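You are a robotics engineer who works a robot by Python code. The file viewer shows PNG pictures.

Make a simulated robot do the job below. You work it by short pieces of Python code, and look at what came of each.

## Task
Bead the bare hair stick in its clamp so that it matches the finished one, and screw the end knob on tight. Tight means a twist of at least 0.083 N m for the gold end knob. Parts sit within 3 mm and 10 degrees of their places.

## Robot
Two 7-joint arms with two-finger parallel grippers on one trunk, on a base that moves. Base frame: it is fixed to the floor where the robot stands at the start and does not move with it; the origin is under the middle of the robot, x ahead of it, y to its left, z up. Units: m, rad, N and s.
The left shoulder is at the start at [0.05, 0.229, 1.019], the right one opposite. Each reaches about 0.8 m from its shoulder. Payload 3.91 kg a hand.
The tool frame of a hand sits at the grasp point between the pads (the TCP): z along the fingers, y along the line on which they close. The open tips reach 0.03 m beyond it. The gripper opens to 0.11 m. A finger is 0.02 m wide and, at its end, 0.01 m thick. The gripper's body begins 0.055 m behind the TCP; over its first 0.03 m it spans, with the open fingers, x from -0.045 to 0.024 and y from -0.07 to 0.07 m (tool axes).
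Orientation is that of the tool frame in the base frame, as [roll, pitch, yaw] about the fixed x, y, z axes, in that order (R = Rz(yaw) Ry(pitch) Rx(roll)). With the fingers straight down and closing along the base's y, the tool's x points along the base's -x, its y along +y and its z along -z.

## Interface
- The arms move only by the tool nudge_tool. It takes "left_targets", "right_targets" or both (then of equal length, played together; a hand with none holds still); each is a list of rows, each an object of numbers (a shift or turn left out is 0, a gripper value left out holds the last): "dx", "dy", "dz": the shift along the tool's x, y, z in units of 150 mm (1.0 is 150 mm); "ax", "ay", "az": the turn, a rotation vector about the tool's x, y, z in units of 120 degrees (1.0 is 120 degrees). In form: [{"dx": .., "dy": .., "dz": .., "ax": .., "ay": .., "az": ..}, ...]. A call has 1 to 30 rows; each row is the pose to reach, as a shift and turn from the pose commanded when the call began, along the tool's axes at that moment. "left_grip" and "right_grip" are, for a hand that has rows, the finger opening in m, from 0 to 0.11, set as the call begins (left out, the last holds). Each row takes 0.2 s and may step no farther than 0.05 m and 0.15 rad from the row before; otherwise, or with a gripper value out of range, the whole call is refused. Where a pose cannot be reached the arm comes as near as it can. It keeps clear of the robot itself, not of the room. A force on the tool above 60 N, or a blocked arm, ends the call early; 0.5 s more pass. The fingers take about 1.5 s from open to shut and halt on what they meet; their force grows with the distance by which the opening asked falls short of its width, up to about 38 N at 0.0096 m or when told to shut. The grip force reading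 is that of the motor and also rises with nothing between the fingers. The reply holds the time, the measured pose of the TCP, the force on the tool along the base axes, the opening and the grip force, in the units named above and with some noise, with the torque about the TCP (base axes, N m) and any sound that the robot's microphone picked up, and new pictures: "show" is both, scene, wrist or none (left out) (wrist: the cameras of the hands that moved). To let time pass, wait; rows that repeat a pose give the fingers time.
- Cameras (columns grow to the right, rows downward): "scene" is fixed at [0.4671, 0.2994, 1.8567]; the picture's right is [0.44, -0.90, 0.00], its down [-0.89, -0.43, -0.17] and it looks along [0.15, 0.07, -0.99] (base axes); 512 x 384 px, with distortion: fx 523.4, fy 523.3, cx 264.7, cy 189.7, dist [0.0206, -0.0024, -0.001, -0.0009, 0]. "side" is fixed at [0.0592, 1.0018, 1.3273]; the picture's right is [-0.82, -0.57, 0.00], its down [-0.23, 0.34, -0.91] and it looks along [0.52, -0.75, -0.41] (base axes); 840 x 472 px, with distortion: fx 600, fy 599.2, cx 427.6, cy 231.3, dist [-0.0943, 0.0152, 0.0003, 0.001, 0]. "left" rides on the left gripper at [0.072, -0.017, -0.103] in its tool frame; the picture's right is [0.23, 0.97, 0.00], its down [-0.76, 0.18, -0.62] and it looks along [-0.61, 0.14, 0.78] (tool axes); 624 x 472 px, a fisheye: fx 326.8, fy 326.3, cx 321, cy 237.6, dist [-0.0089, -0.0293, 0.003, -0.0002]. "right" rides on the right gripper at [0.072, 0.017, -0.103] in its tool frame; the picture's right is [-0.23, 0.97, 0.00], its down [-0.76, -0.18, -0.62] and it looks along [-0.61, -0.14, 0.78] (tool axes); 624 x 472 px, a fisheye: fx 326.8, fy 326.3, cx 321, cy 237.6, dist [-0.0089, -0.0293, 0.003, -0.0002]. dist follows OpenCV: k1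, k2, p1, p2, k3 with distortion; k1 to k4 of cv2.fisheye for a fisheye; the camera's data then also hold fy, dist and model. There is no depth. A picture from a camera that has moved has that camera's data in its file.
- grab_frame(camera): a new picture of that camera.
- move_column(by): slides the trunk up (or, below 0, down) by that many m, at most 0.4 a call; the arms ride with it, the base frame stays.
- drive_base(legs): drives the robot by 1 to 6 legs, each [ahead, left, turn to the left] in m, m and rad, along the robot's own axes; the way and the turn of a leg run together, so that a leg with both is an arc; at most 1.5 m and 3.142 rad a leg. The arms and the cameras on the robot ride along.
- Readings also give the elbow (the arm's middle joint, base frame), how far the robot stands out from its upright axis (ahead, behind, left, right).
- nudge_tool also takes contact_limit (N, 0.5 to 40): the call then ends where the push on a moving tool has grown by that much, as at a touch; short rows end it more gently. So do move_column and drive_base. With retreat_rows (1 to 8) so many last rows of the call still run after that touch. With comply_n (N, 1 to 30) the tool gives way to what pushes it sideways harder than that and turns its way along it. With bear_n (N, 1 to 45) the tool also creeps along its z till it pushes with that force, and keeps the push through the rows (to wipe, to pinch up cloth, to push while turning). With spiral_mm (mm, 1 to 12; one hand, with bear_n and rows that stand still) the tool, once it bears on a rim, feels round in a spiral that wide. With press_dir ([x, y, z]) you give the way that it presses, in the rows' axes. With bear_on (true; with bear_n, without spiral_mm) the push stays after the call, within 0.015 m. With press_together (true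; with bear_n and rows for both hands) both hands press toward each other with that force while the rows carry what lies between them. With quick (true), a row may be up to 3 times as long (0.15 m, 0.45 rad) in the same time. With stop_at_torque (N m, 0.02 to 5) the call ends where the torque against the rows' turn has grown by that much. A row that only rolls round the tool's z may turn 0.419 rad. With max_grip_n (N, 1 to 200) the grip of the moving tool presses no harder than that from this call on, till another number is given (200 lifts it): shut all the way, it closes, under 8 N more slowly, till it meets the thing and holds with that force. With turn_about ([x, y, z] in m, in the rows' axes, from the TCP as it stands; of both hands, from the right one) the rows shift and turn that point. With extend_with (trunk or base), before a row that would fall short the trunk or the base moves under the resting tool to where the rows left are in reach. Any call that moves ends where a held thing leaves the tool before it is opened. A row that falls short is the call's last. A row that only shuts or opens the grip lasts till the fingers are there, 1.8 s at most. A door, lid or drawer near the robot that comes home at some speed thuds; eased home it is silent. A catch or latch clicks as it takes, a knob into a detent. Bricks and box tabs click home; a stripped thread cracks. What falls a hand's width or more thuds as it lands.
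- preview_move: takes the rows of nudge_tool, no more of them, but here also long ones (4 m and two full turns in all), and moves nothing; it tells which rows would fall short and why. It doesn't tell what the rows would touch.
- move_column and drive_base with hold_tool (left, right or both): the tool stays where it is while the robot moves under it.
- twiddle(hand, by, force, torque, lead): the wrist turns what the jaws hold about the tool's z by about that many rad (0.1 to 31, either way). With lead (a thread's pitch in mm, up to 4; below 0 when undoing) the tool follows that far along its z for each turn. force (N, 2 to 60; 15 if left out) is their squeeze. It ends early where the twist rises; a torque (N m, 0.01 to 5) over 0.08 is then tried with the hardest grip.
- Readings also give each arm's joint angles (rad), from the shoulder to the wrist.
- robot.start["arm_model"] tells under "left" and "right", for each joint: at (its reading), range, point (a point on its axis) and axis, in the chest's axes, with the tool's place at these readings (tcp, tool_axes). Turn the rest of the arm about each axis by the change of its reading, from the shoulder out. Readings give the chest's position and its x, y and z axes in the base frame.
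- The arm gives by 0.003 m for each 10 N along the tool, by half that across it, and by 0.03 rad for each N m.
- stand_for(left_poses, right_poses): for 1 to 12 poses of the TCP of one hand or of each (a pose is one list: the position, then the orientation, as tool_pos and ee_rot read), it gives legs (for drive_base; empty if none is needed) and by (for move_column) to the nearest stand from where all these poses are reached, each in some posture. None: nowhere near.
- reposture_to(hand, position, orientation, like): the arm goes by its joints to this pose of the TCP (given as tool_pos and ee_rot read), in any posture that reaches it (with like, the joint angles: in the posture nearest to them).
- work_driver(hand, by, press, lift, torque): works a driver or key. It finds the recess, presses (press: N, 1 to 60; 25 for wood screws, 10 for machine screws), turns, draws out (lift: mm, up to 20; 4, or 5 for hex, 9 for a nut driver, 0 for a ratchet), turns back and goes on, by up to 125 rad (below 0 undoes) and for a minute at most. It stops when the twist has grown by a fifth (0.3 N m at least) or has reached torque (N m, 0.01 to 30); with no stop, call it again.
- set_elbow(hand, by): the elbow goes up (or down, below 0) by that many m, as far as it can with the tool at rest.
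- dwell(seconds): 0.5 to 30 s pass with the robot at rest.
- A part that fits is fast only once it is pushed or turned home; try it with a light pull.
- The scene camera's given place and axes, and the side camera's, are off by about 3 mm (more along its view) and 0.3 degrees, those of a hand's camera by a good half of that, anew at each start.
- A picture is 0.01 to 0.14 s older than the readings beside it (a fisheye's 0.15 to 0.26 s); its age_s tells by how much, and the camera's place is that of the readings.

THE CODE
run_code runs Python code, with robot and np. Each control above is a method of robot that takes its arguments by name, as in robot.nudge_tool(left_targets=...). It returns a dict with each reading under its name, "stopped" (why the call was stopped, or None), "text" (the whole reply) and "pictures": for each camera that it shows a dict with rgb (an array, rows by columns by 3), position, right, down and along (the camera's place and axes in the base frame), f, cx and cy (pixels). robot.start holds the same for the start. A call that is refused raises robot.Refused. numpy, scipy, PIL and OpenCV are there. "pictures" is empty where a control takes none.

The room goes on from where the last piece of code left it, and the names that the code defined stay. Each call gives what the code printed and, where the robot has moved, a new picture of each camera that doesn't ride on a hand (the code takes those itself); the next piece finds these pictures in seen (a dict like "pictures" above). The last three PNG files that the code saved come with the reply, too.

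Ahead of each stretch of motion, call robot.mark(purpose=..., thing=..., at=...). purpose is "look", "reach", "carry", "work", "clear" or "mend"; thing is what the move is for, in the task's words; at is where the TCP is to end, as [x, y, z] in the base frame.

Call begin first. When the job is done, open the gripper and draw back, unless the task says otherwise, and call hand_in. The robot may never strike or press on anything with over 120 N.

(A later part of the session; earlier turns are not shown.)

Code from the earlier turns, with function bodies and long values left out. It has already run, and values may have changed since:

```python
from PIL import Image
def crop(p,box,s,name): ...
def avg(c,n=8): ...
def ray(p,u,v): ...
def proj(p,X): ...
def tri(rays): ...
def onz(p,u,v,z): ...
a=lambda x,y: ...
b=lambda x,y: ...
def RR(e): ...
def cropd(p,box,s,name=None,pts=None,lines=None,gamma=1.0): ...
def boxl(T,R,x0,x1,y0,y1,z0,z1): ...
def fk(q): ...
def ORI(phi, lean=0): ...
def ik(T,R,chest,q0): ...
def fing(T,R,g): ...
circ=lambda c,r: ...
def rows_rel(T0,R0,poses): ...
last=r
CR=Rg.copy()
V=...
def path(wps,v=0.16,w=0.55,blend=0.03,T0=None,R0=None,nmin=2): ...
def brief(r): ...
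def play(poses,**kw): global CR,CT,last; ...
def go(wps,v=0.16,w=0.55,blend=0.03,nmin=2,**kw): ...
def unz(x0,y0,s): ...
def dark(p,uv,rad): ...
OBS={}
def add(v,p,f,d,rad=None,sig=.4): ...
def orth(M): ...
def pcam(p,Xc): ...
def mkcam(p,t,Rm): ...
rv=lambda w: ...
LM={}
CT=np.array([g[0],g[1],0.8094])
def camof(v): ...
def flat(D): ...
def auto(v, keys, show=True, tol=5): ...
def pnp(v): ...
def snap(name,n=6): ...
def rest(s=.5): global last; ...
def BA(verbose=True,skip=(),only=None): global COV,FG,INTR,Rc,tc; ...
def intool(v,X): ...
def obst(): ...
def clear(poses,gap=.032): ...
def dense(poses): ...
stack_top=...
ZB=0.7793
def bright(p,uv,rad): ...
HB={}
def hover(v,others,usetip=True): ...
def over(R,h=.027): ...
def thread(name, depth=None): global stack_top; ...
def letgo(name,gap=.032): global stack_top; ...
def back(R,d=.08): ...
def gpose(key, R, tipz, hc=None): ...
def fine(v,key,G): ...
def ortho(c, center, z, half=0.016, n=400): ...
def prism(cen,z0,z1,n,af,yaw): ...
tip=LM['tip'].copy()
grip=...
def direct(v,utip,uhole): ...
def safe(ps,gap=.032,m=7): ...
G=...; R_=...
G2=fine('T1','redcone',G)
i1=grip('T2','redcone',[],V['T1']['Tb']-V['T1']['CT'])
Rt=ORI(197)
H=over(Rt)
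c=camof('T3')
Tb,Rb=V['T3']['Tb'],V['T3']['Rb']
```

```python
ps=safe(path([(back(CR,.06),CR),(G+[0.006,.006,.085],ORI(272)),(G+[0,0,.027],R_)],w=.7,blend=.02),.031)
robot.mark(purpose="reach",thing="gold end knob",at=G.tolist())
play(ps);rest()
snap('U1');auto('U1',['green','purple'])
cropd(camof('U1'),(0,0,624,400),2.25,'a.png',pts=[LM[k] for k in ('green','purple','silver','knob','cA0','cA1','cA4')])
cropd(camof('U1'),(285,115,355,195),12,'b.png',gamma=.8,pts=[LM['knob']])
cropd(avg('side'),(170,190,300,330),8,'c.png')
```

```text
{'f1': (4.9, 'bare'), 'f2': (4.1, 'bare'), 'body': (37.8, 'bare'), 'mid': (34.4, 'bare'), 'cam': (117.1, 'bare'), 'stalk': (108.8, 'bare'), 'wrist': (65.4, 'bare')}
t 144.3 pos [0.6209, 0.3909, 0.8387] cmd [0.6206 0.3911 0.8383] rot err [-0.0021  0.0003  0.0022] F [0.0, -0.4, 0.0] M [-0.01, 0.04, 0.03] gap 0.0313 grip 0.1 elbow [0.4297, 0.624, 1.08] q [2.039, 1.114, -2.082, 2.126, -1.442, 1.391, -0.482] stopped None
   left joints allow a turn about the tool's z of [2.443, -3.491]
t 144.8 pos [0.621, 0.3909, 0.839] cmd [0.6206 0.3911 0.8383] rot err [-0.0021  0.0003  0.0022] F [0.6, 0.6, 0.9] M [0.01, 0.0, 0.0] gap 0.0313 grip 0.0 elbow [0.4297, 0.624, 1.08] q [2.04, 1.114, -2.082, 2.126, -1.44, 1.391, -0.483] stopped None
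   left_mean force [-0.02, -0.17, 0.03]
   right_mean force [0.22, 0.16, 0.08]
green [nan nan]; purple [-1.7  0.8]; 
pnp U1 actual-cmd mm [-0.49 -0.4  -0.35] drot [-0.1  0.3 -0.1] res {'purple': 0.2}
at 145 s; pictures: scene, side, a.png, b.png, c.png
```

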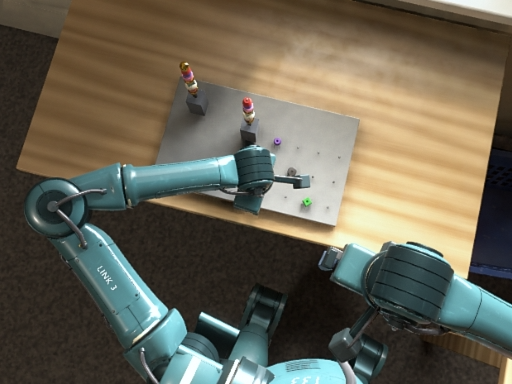

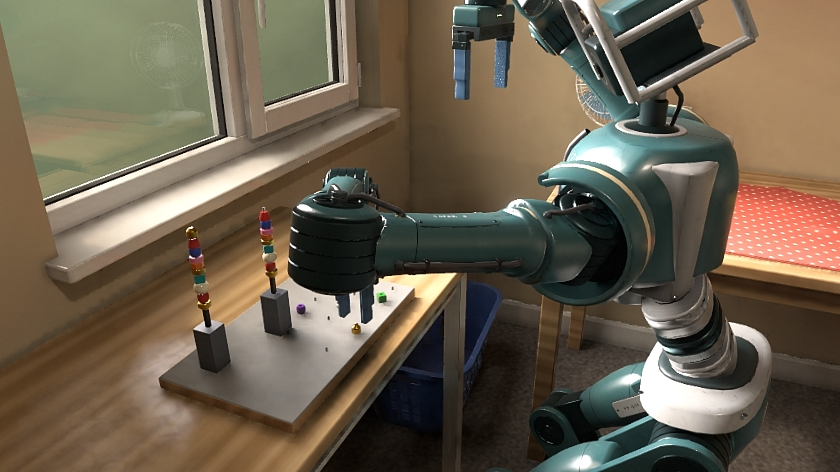

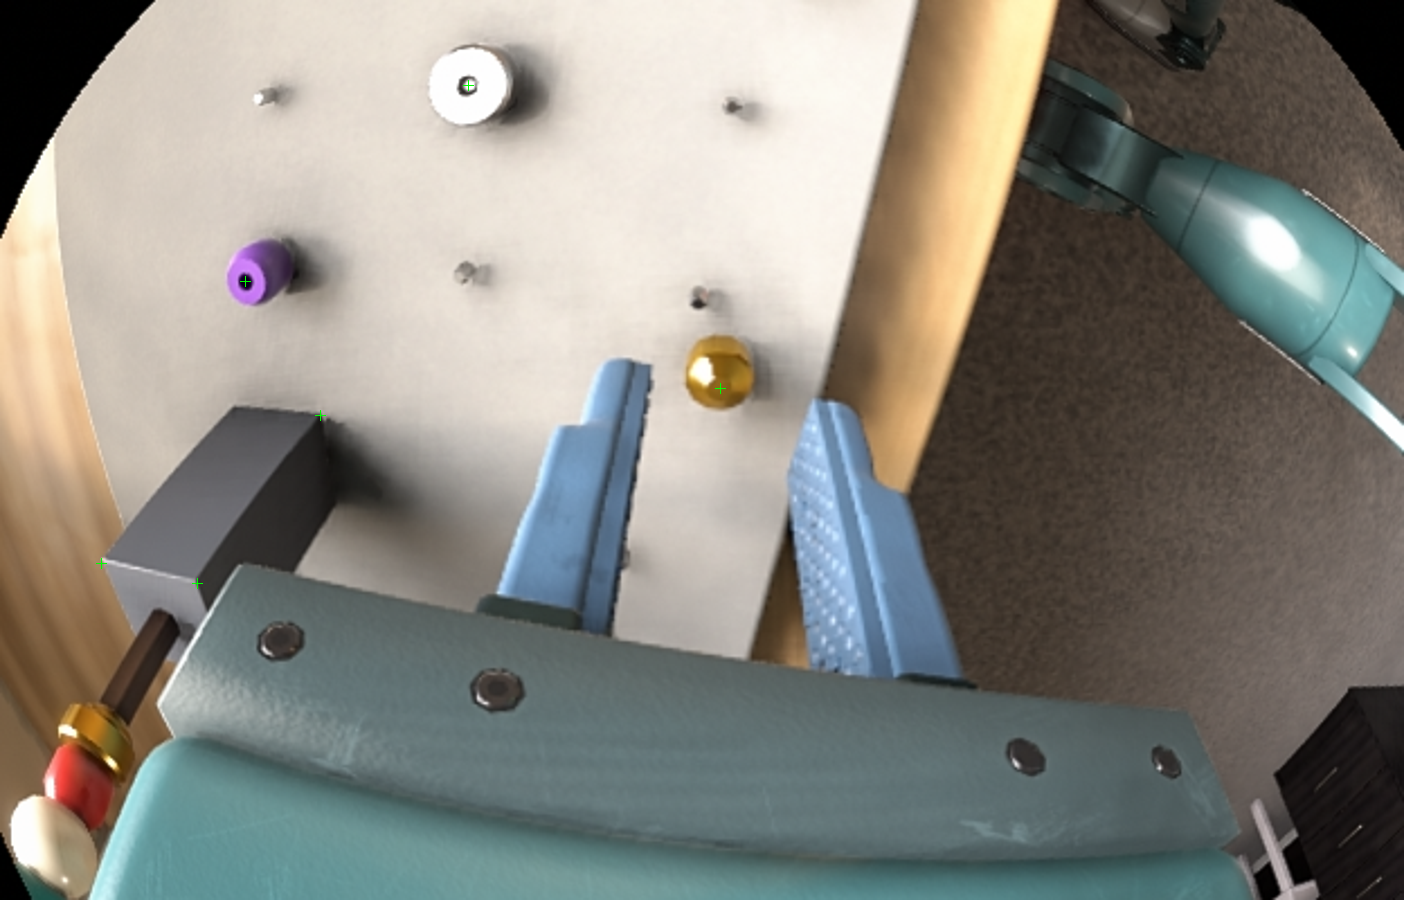

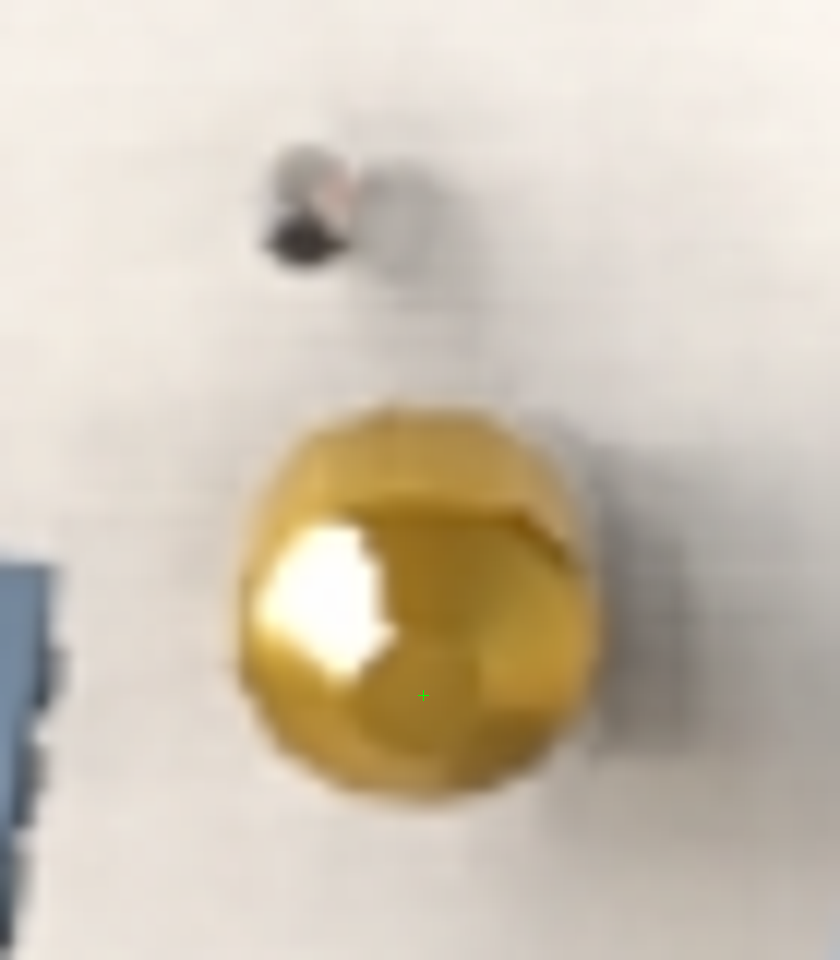

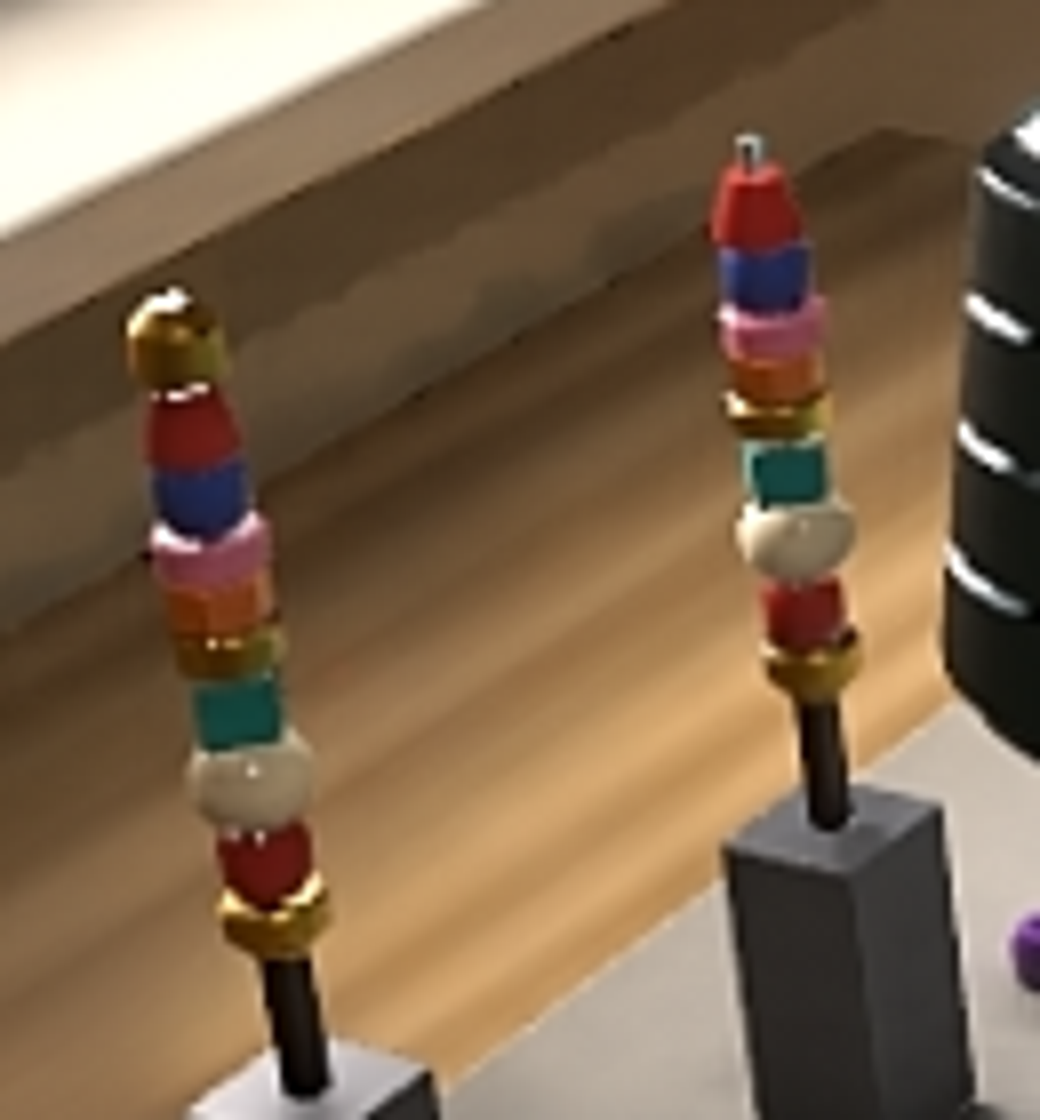

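```python
add('U1',None,unz(0,0,2.25),dict(silver=(467,86),cA4=(104,560),cA0=(321,415),cA1=(197,579)),None,.6);pnp('U1')
OBS[('U1','knob')]=(unz(285,115,12)(418,697),.3)
OBS[('L3','knob')]=(unz(165,25,8)(993,279),.3)
X,e=tri([ray(camof(v),*OBS[(v,'knob')][0]) for v in ('L3','L4','L5','U1')]+[ray(camof('Q1'),*unz(0,0,2.25)(249,191))]);print(X,e,LM['knob'])
LM['knob']=X
def kn(X,zb): return [circ([X[0],X[1],zb],.008),circ([X[0],X[1],zb+.0105],.008),circ(X,.0028)]
ims=[]
for v in ('U1','Q2','S2'):
    c=camof(v);u=proj(c,X-[0,0,.007]).round().astype(int);ims.append(cropd(c,(u[0]-25,u[1]-30,u[0]+25,u[1]+30),9,lines=kn(X,ZB)))
Image.fromarray(np.hstack(ims)).save('a.png')
Image.fromarray(np.hstack([ortho(camof(v),X,ZB+.0105,.011) for v in ('L5','L6','U1')])).save('b.png')
```

```text
pnp U1 actual-cmd mm [-0.96 -0.68  0.48] drot [-0.1 -0.1 -0.4] res {'purple': 0.4, 'silver': 0.2, 'cA4': 1.2, 'cA0': 0.6, 'cA1': 0.8}
[0.6203 0.3907 0.7943] [0.16, 0.05, 0.03, 0.27, 0.25] [0.6205 0.3907 0.7932]
at 145 s; pictures: a.png, b.png
```

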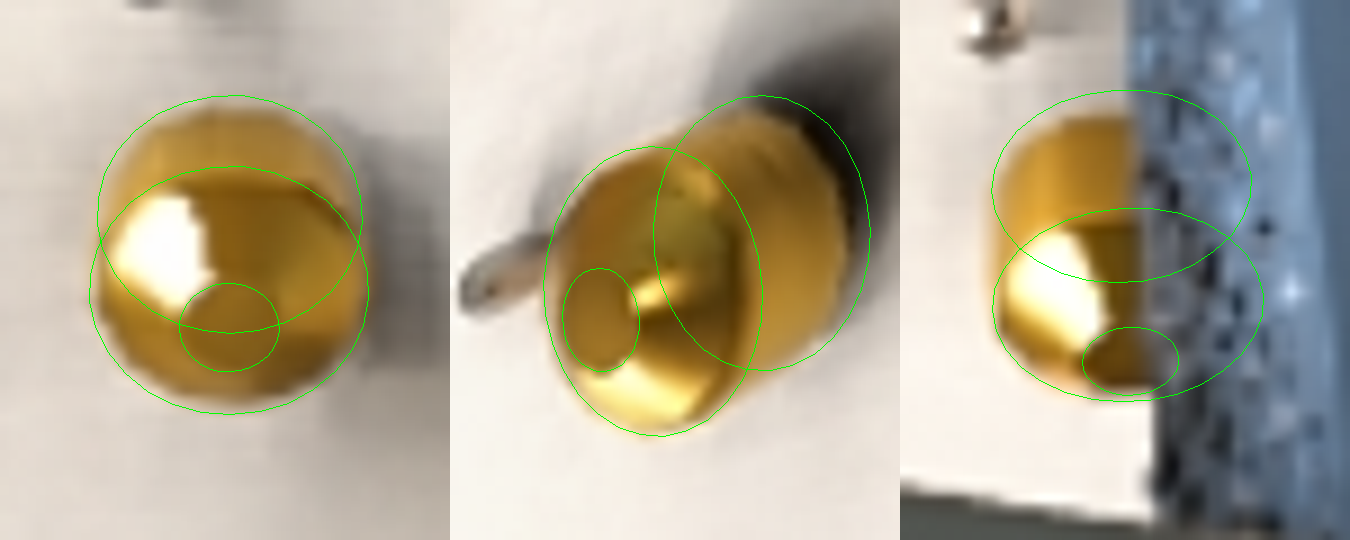

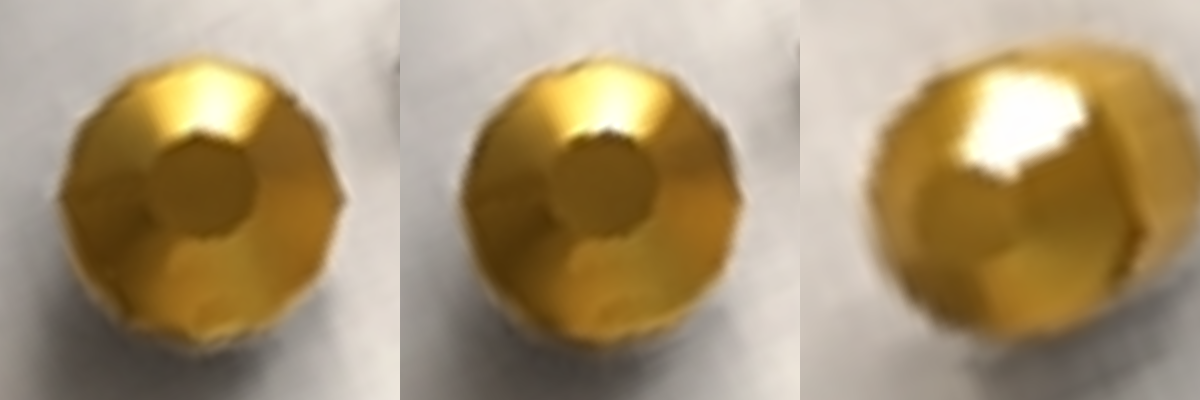

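```python
R_=ORI(285);G=gpose('knob',R_,.002);G2=fine('U1','knob',G);G2[2]=.8111
go([(G2+[0,0,.013],R_),(G2,R_)],v=.05,blend=.005,left_grip=.026)
play([(CT,CR)],left_grip=0.0,max_grip_n=18)
p=snap('U2');V['U2']['T']=CT+V['U1']['Tb']-V['U1']['CT'];auto('U2',['purple'])
c=camof('U2');print(intool('U2',LM['knob']))
def kn(X,zb): return [circ([X[0],X[1],zb],.0075),circ([X[0],X[1],zb+.0105],.0075),circ(X,.0028)]
i1=cropd(c,(290,160,355,225),10,gamma=.8);i2=cropd(c,(290,160,355,225),10,lines=kn(LM['knob'],ZB),gamma=.8,pts=[LM['knob']])
Image.fromarray(np.hstack([i1,i2])).save('a.png')
```

```text
fine mm [ 0.7677  0.0098 -0.4774]
t 146.1 pos [0.621, 0.3921, 0.8119] cmd [0.6212 0.3911 0.8111] rot err [-0.0052  0.0003 -0.003 ] F [-0.1, 0.0, -0.3] M [-0.02, -0.03, 0.01] gap 0.0258 grip 0.1 elbow [0.4354, 0.6187, 1.0719] q [1.976, 1.105, -2.107, 2.121, -1.503, 1.33, -0.354] stopped None
   left joints allow a turn about the tool's z of [2.618, -3.316]
t 147.4 pos [0.621, 0.3921, 0.8119] cmd [0.6212 0.3911 0.8111] rot err [-0.0047 -0.0019 -0.003 ] F [0.2, -0.6, 0.5] M [0.01, 0.02, -0.01] gap 0.0148 grip 18.2 elbow [0.4354, 0.6187, 1.0719] q [1.976, 1.105, -2.107, 2.121, -1.503, 1.33, -0.354] stopped None
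   left_mean force [0.16, -0.23, -0.24]
   right_mean force [0.0, -0.07, -0.08]
   left joints allow a turn about the tool's z of [2.618, -3.316]
purple [-0.3  0.5]; 
pnp U2 actual-cmd mm [-1.   -0.85  0.34] drot [-0.   0.1 -0.1] res {'purple': 0.0}
[-0.0005 -0.0002  0.0172]
at 147 s; pictures: scene, side, a.png
```

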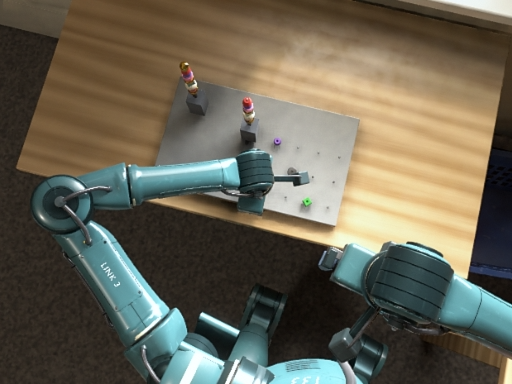

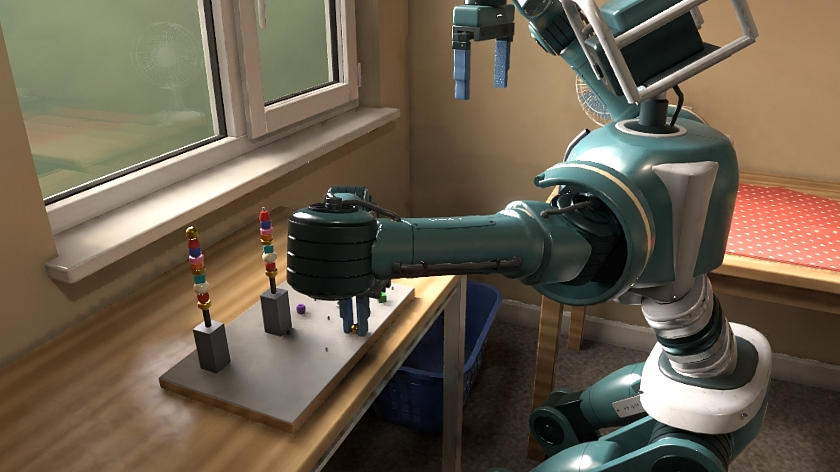

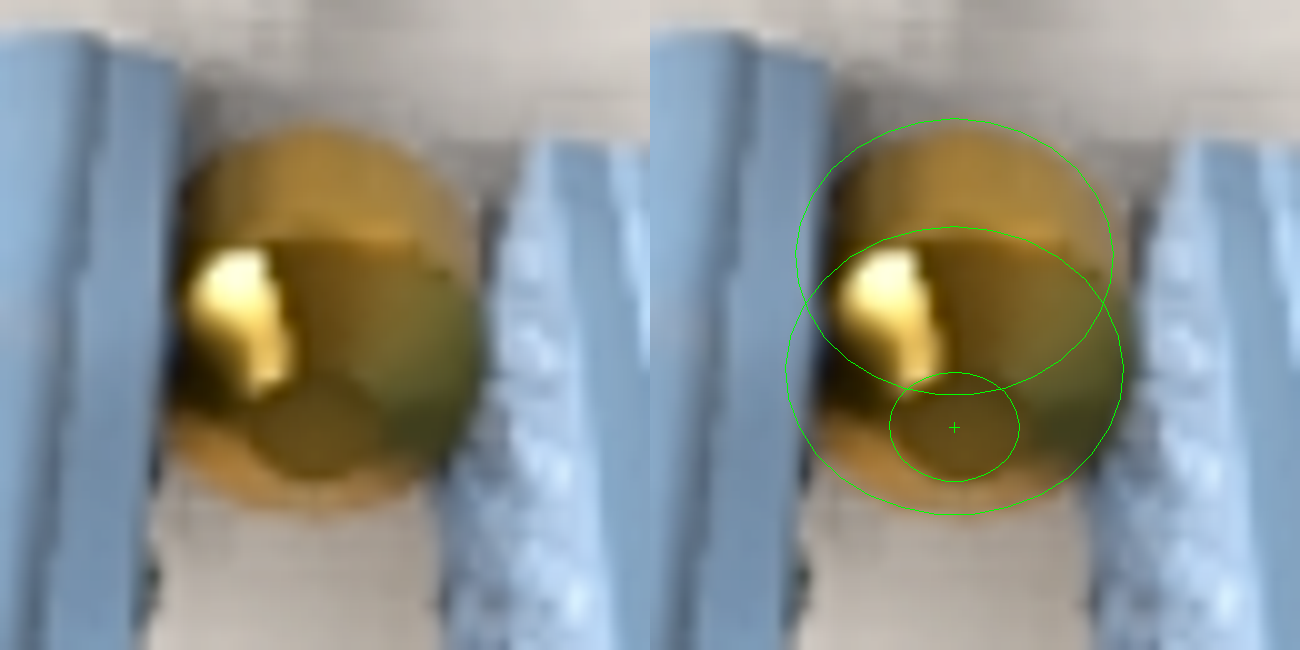

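```python
u=np.array([321.05,202.25]);top=onz(c,*u,LM['knob'][2])
HB.update(key='knob',u=u,top=intool('U2',top),bot=intool('U2',np.array([top[0],top[1],ZB])),h=.015);print(HB)
robot.mark(purpose="carry",thing="gold end knob",at=[float(tip[0]),float(tip[1]),1.027])
Rt=ORI(440);OFF=np.zeros(3);H=over(Rt,.025)
play(safe(path([(CT+[0,0,.04],R_),([.635,.40,.965],ORI(350)),([.70,.44,1.054],ORI(418)),(H,Rt)],w=.7),.015))
rest();snap('U3');auto('U3',['purple'])
c=camof('U3')
cropd(c,(0,0,624,400),2.25,'a.png',pts=[LM[k] for k in ('green','purple','silver','tip','cA0','cA1','cA2','cA3','cA4','cA5','cA6','bc3','bc2')])
cropd(c,(290,135,355,220),12,'b.png',pts=[tip,V['U3']['Tb']+V['U3']['Rb']@HB['top']],gamma=.8)
```

```text
{'key': 'knob', 'u': array([321.05, 202.25]), 'top': array([-0.0004,  0.0002,  0.0172]), 'bot': array([-0.0004,  0.0002,  0.0321]), 'h': 0.015, 'corr': array([ 0.0003,  0.0006, -0.0267])}
{'f1': (26.3, 'bare'), 'f2': (27.6, 'bare'), 'body': (34.8, 'bare'), 'mid': (80.9, 'clamp'), 'cam': (63.7, 'bare'), 'stalk': (81.9, 'bare'), 'wrist': (68.7, 'bare')}
t 152.3 pos [0.7318, 0.4602, 1.0556] cmd [0.7314 0.4589 1.0546] rot err [ 0.0001  0.0006 -0.0003] F [-0.2, 0.1, -0.2] M [-0.02, 0.01, 0.03] gap 0.0147 grip 18.1 elbow [0.4561, 0.5622, 1.1736] q [2.379, 0.794, -2.133, 1.314, -1.07, 1.768, 1.806] stopped None
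   left joints allow a turn about the tool's z of [4.887, -1.222]
t 152.8 pos [0.7316, 0.46, 1.0556] cmd [0.7314 0.4589 1.0546] rot err [ 0.0021  0.0002 -0.0013] F [0.4, 1.0, -1.0] M [-0.01, 0.01, 0.02] gap 0.0147 grip 18.5 elbow [0.4561, 0.5622, 1.1736] q [2.379, 0.796, -2.133, 1.316, -1.07, 1.768, 1.805] stopped None
   left_mean force [0.29, 0.03, -0.2]
   right_mean force [0.33, 0.03, -0.09]
purple [-3.7 -2.7]; 
pnp U3 actual-cmd mm [ 3.81 -1.81  0.66] drot [-1.  -0.9  0.2] res {'purple': 0.7}
at 153 s; pictures: scene, side, a.png, b.png
```

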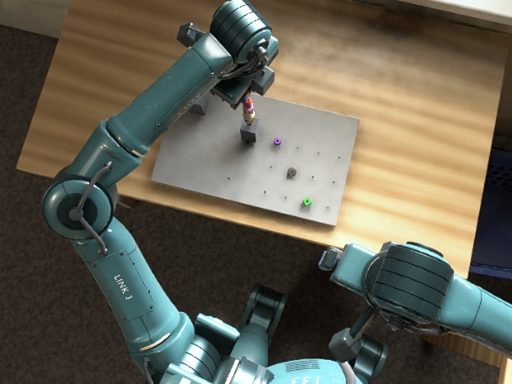

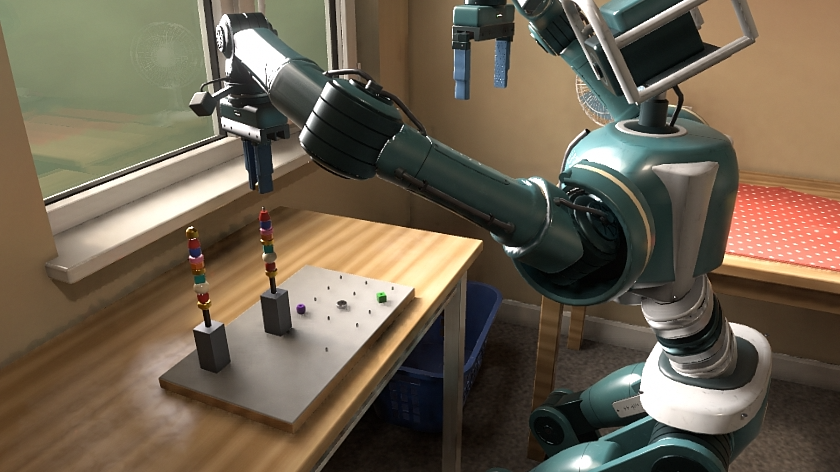

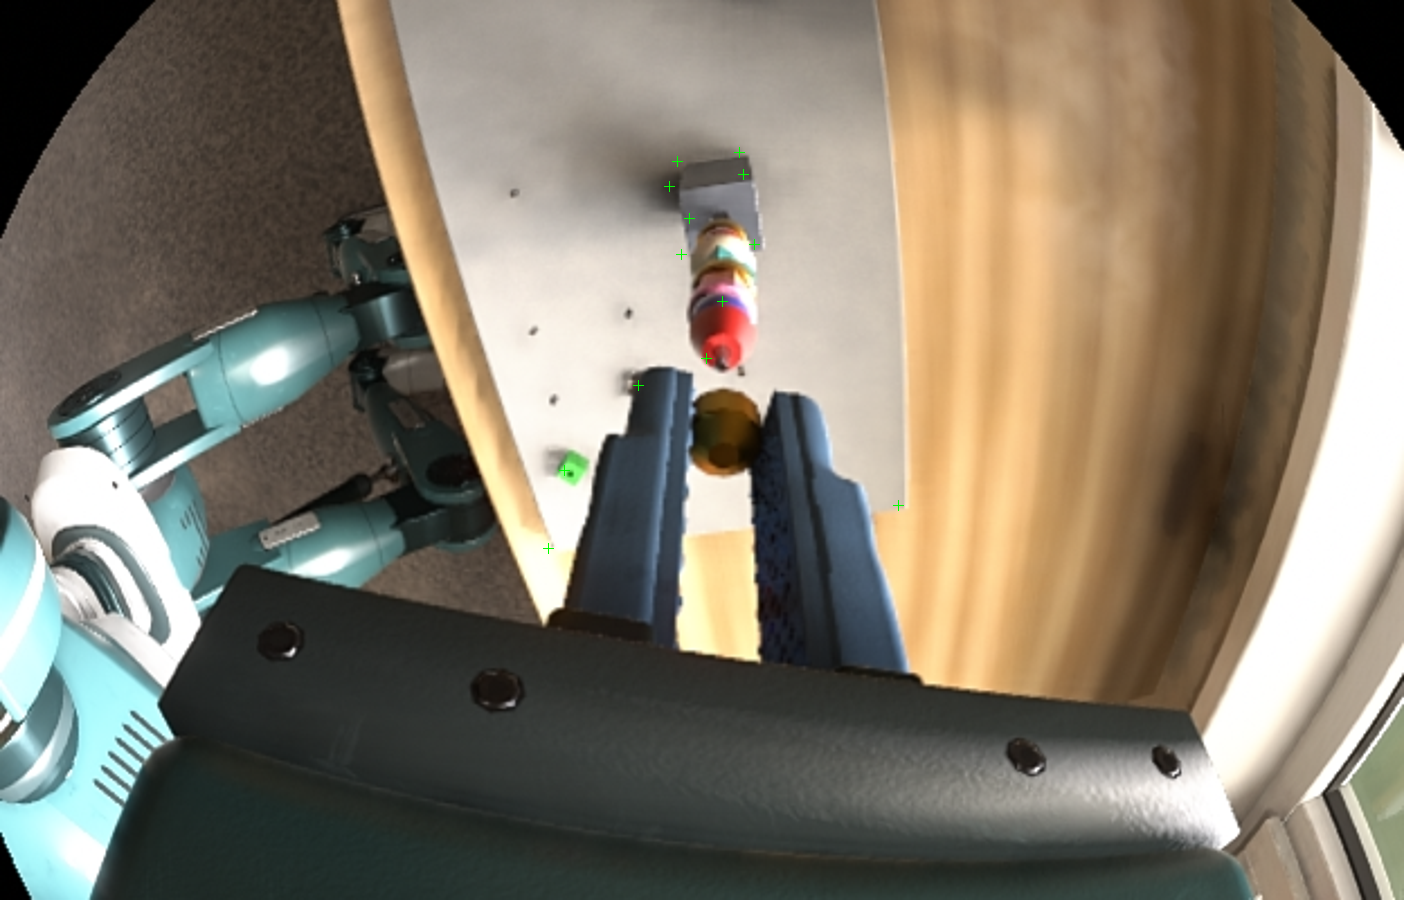

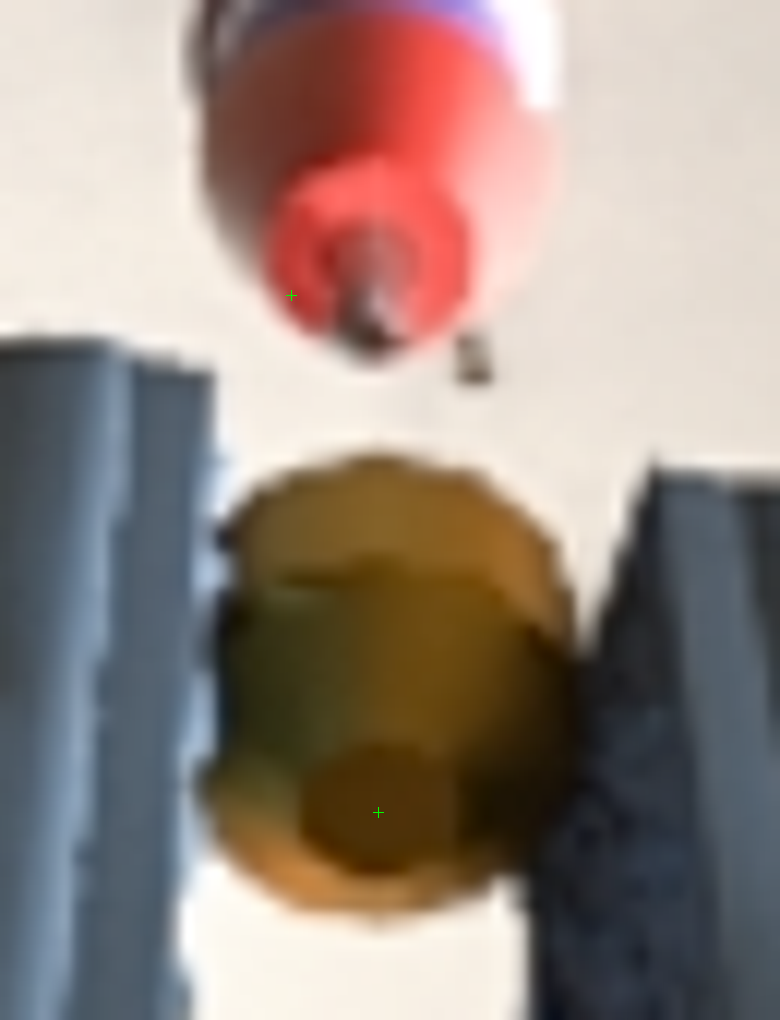

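```python
OBS.pop(('U3','purple'));V['U3'].pop('Tb');V['U3'].pop('Rb')
add('U3',None,unz(0,0,2.25),dict(cA3=(754,178),cA2=(679,191),cA4=(765,248),cA6=(748,156)),None,.6)
auto('U3',['green'])
c=camof('U3');print('tip predicted',proj(c,tip),'by landmarks corr',(tip-V['U3']['Tb']-V['U3']['Rb']@HB['bot'])*1e3)
direct('U3',unz(290,135,12)(370,332),unz(290,135,12)(378,810))
cropd(c,(302,140,340,172),22,'b.png',pts=[tip,tip-[0,0,.0065]],lines=[circ(tip,.0013),circ(tip-[0,0,.0065],.0046)],gamma=.9)
```

```text
green [-0.4 -0.4]; 
pnp U3 actual-cmd mm [-0.05 -0.29  0.26] drot [-0.3 -0.   0.4] res {'cA3': 0.8, 'cA2': 0.2, 'cA4': 0.7, 'cA6': 0.3, 'green': 0.4}
tip predicted [320.9959 162.4343] by landmarks corr [  0.052    0.2296 -25.2597]
corr mm [ -0.2788   0.2406 -25.2597]
at 153 s; pictures: b.png
```

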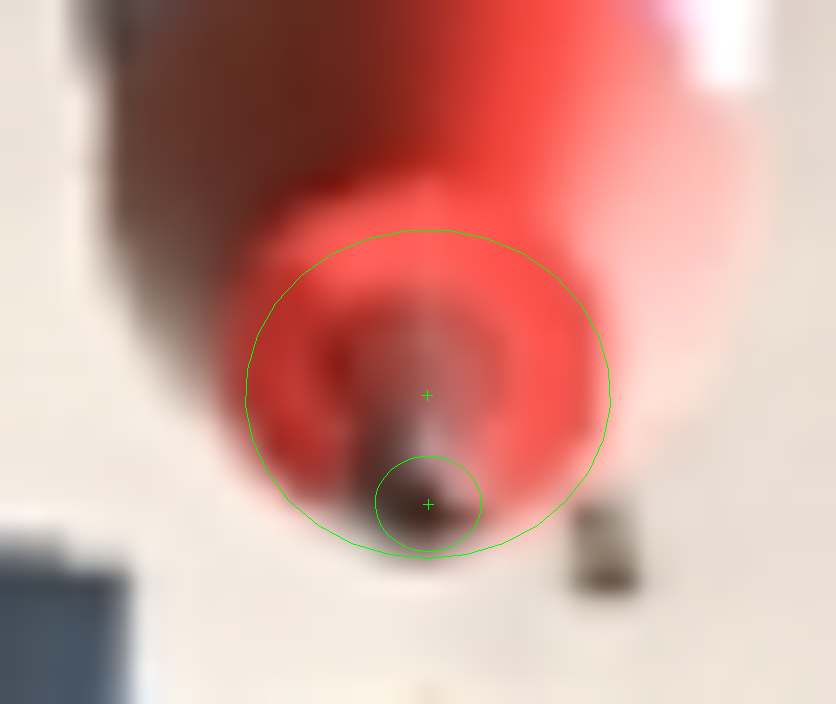

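```python
xy=CT[:2]+np.array([-.00025,.00025]);zc=CT[2]+HB['corr'][2];print(zc)
d=[-.015,-.006,-.003,-.0015,-.0005,.0003,.001,.0017,.0024,.0031,.0038,.0045,.0052,.006,.007]
r=play([(np.array([*xy,zc-x]),CR) for x in d],contact_limit=2.5)
CT[:2]=xy;print('depth',zc-CT[2])
rest();snap('U4');auto('U4',['green'])
c=camof('U4')
cropd(c,(200,40,440,260),5,'a.png',pts=[LM[k] for k in ('green','cA2','cA3','cA4','cA6')]+[V['U4']['Tb']+V['U4']['Rb']@HB['top']])
cropd(avg('side'),(235,175,295,255),12,'b.png',gamma=.7)
```

```text
1.0293128265762004
t 156.4 pos [0.731, 0.4589, 1.0249] cmd [0.7311 0.4591 1.0223] rot err [ 0.0033 -0.0042 -0.0033] F [0.0, 0.9, 1.9] M [0.06, -0.08, 0.02] gap 0.0147 grip 18.0 elbow [0.4534, 0.5682, 1.1636] q [2.347, 0.838, -2.142, 1.395, -1.1, 1.703, 1.834] stopped None
   left joints allow a turn about the tool's z of [4.887, -1.222]
depth 0.006999999999999895
t 156.9 pos [0.7309, 0.4589, 1.0249] cmd [0.7311 0.4591 1.0223] rot err [ 0.0015 -0.0029 -0.0033] F [0.9, 0.3, 2.9] M [0.05, -0.06, -0.02] gap 0.0147 grip 18.5 elbow [0.4534, 0.5682, 1.1636] q [2.347, 0.838, -2.142, 1.395, -1.1, 1.703, 1.834] stopped None
   left_mean force [0.99, 0.31, 2.39]
   right_mean force [-0.02, -0.09, 0.4]
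green [ 0.1 -0.7]; 
pnp U4 actual-cmd mm [-0.16 -0.48  1.2 ] drot [-0.5  0.2  0.1] res {'green': 0.2}
at 157 s; pictures: scene, side, a.png, b.png
```

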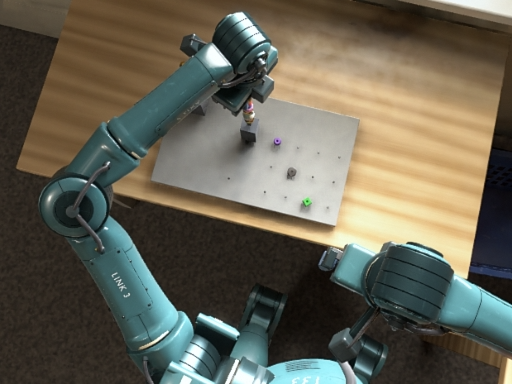

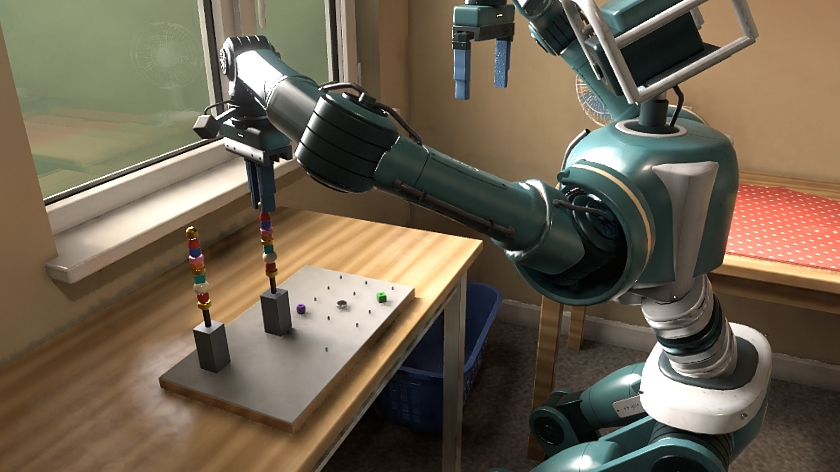

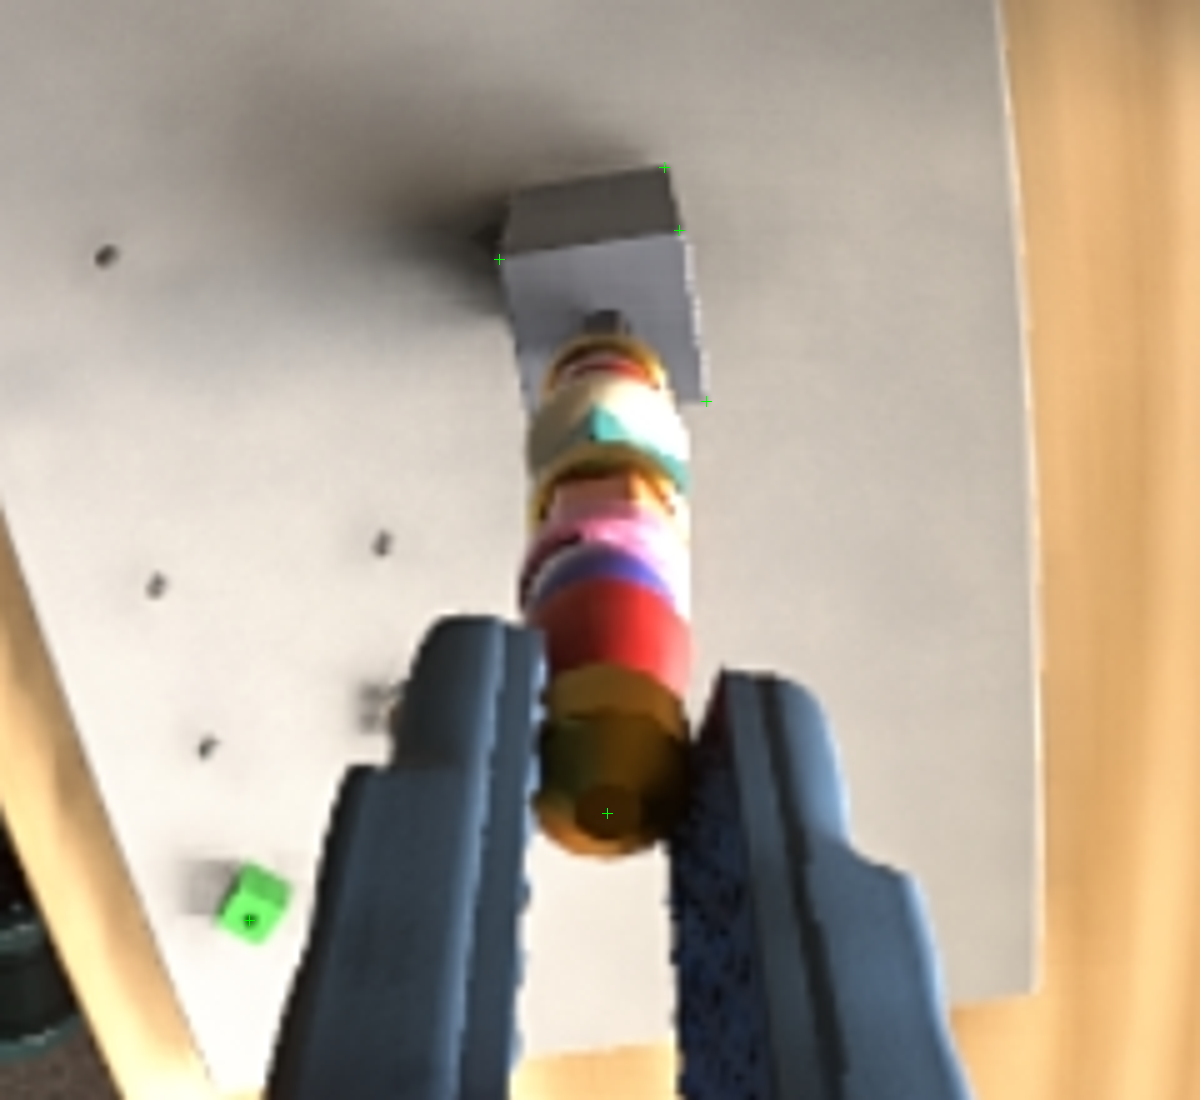

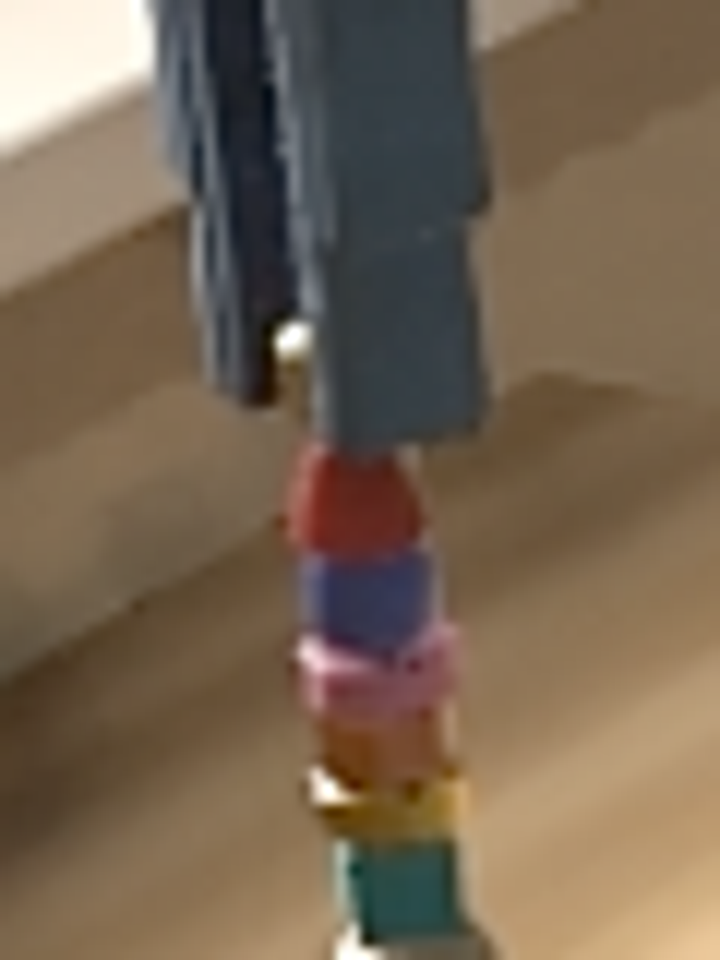

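```python
robot.mark(purpose="work",thing="gold end knob",at=CT.tolist())
A=np.r_[.12,np.linspace(.36,4.1,15),4.2]
r=robot.nudge_tool(left_targets=[dict(az=float(x/np.radians(120))) for x in A],turn_about=[-0.0003,0.0001,0.03],bear_n=2.5,stop_at_torque=0.08)
last=r;print(r['text'])
CT=np.array(r['left_tool_pos']);CR=RR(r['left_ee_rot'])
snap('U5');auto('U5',['purple'])
c=camof('U5')
cropd(c,(200,40,560,320),3.5,'a.png',pts=[LM[k] for k in ('purple','cA2','cA1','cA4','cA0','cB0')]+[V['U5']['Tb']+V['U5']['Rb']@HB['top']])
cropd(avg('side'),(235,175,295,255),12,'b.png',gamma=.7)
```

```text
t: 160.7
left_tool_pos: [0.7303, 0.458, 1.0239]
left_ee_rot: [3.141, 0.002, -2.806]
left_wrist_force: [0.8, 0.5, 2.2]
left_moment: [-0.01, 0.04, 0.0]
left_finger_gap: 0.0147
left_grasp_force: 18.0
left_joint angles: [2.023, 0.902, -1.627, 1.393, -1.342, 1.915, -2.286]
left_elbow: [0.476, 0.5813, 1.1086]
right_tool_pos: [0.5241, 0.1739, 1.1752]
right_ee_rot: [3.14, 0.0, -3.14]
right_wrist_force: [-0.3, -0.2, 0.4]
right_moment: [-0.01, -0.02, 0.0]
right_finger_gap: 0.1099
right_grasp_force: 0.1
right_joint angles: [2.29, 0.012, -1.213, 1.332, -0.883, 2.004, -1.529]
right_elbow: [0.5214, -0.0908, 1.2265]
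left joints allow a turn about the tool's z of: [0.698, -5.411]
trunk travel left (down, up): [-0.239, 0.264]
robot x, y, heading: [0.2418, 0.1182, 0.001]
stands out: [0.538, 0.295, 0.521, 0.295]
chest position: [0.2398, 0.1214, 1.018]
chest axes: [[1.0, 0.0015, 0.0002], [-0.0015, 1.0, 0.0001], [-0.0002, -0.0001, 1.0]]
purple [ 0.9 -2.8]; 
pnp U5 actual-cmd mm [2.45 0.37 0.13] drot [ 0.3 -0.7  0.2] res {'purple': 0.4}
at 161 s; pictures: scene, side, a.png, b.png
```

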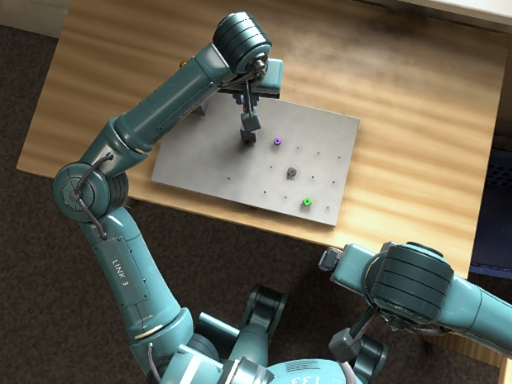

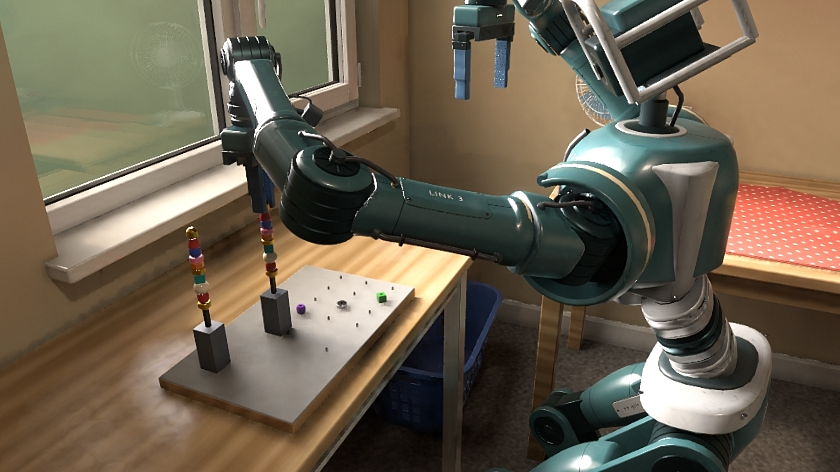

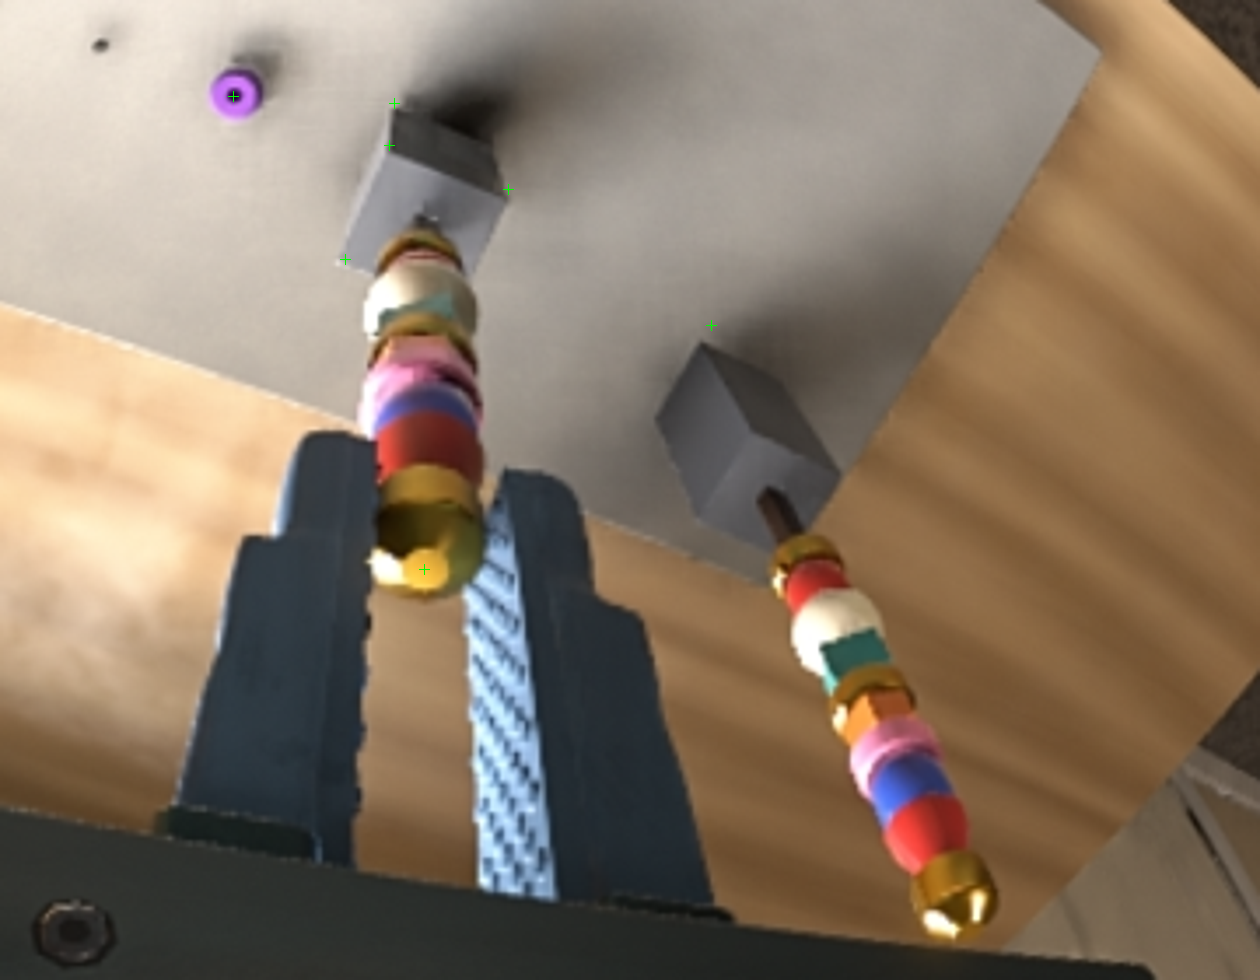

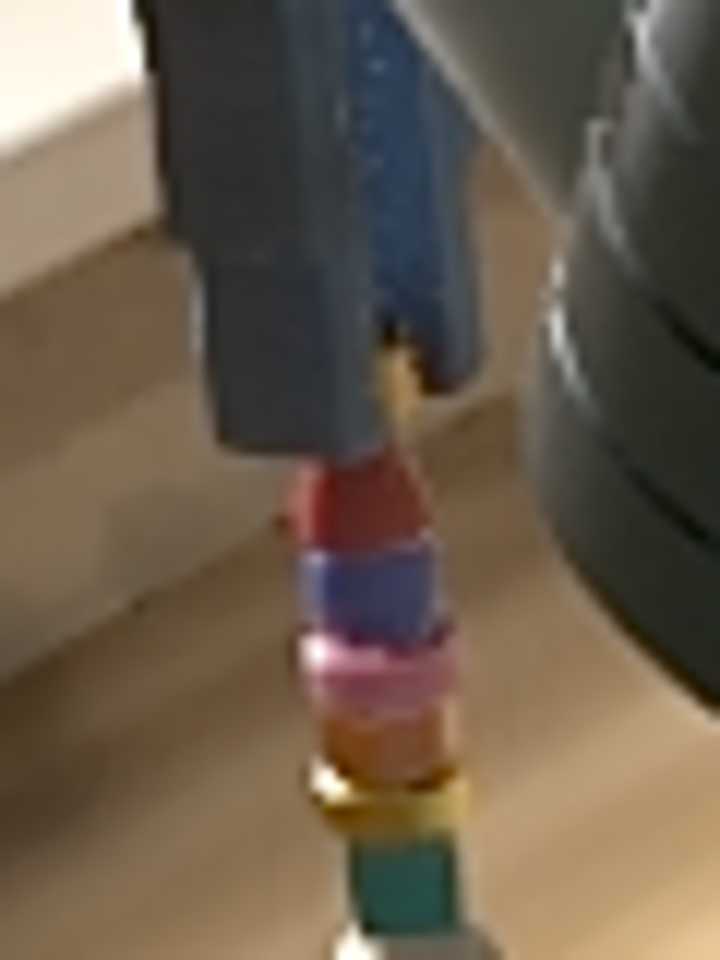

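```python
robot.mark(purpose="work",thing="gold end knob",at=[float(tip[0]),float(tip[1]),1.021])
r=robot.twiddle(hand='left',by=25,force=15,torque=0.115,lead=0.8)
last=r;print(r['text'])
CT=np.array(r['left_tool_pos']);CR=RR(r['left_ee_rot'])
snap('U6')
c=camof('U6')
cropd(c,(160,40,520,320),3.5,'a.png',pts=[LM[k] for k in ('purple','cA2','cA1','cA4','cA0','cB0')])
cropd(avg('side'),(170,175,300,315),8,'b.png',gamma=.7)
```

```text
t: 202.1
left_tool_pos: [0.7298, 0.4576, 1.0216]
left_ee_rot: [3.129, -0.001, 2.72]
left_wrist_force: [0.3, 1.9, 0.1]
left_moment: [0.01, -0.03, 0.02]
left_finger_gap: 0.0153
left_grasp_force: 13.5
left_joint angles: [1.864, 0.901, -1.389, 1.414, -1.459, 2.007, -3.011]
left_elbow: [0.4901, 0.5801, 1.0835]
right_tool_pos: [0.5243, 0.1742, 1.1752]
right_ee_rot: [3.14, 0.0, -3.14]
right_wrist_force: [-0.1, -0.4, -0.2]
right_moment: [-0.01, -0.05, -0.01]
right_finger_gap: 0.1099
right_grasp_force: 0.1
right_joint angles: [2.288, 0.014, -1.213, 1.335, -0.885, 2.0, -1.529]
right_elbow: [0.5217, -0.0939, 1.2271]
trunk travel left (down, up): [-0.239, 0.264]
robot x, y, heading: [0.2418, 0.1182, 0.001]
stands out: [0.537, 0.295, 0.524, 0.295]
chest position: [0.2401, 0.1199, 1.0202]
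chest axes: [[1.0, 0.0015, 0.0], [-0.0015, 1.0, -0.0001], [0.0, 0.0001, 1.0]]
fingers rolled: 10.402
strokes: 10
stopped: the arm has no room for the strokes
at 202 s; pictures: scene, side, a.png, b.png
```

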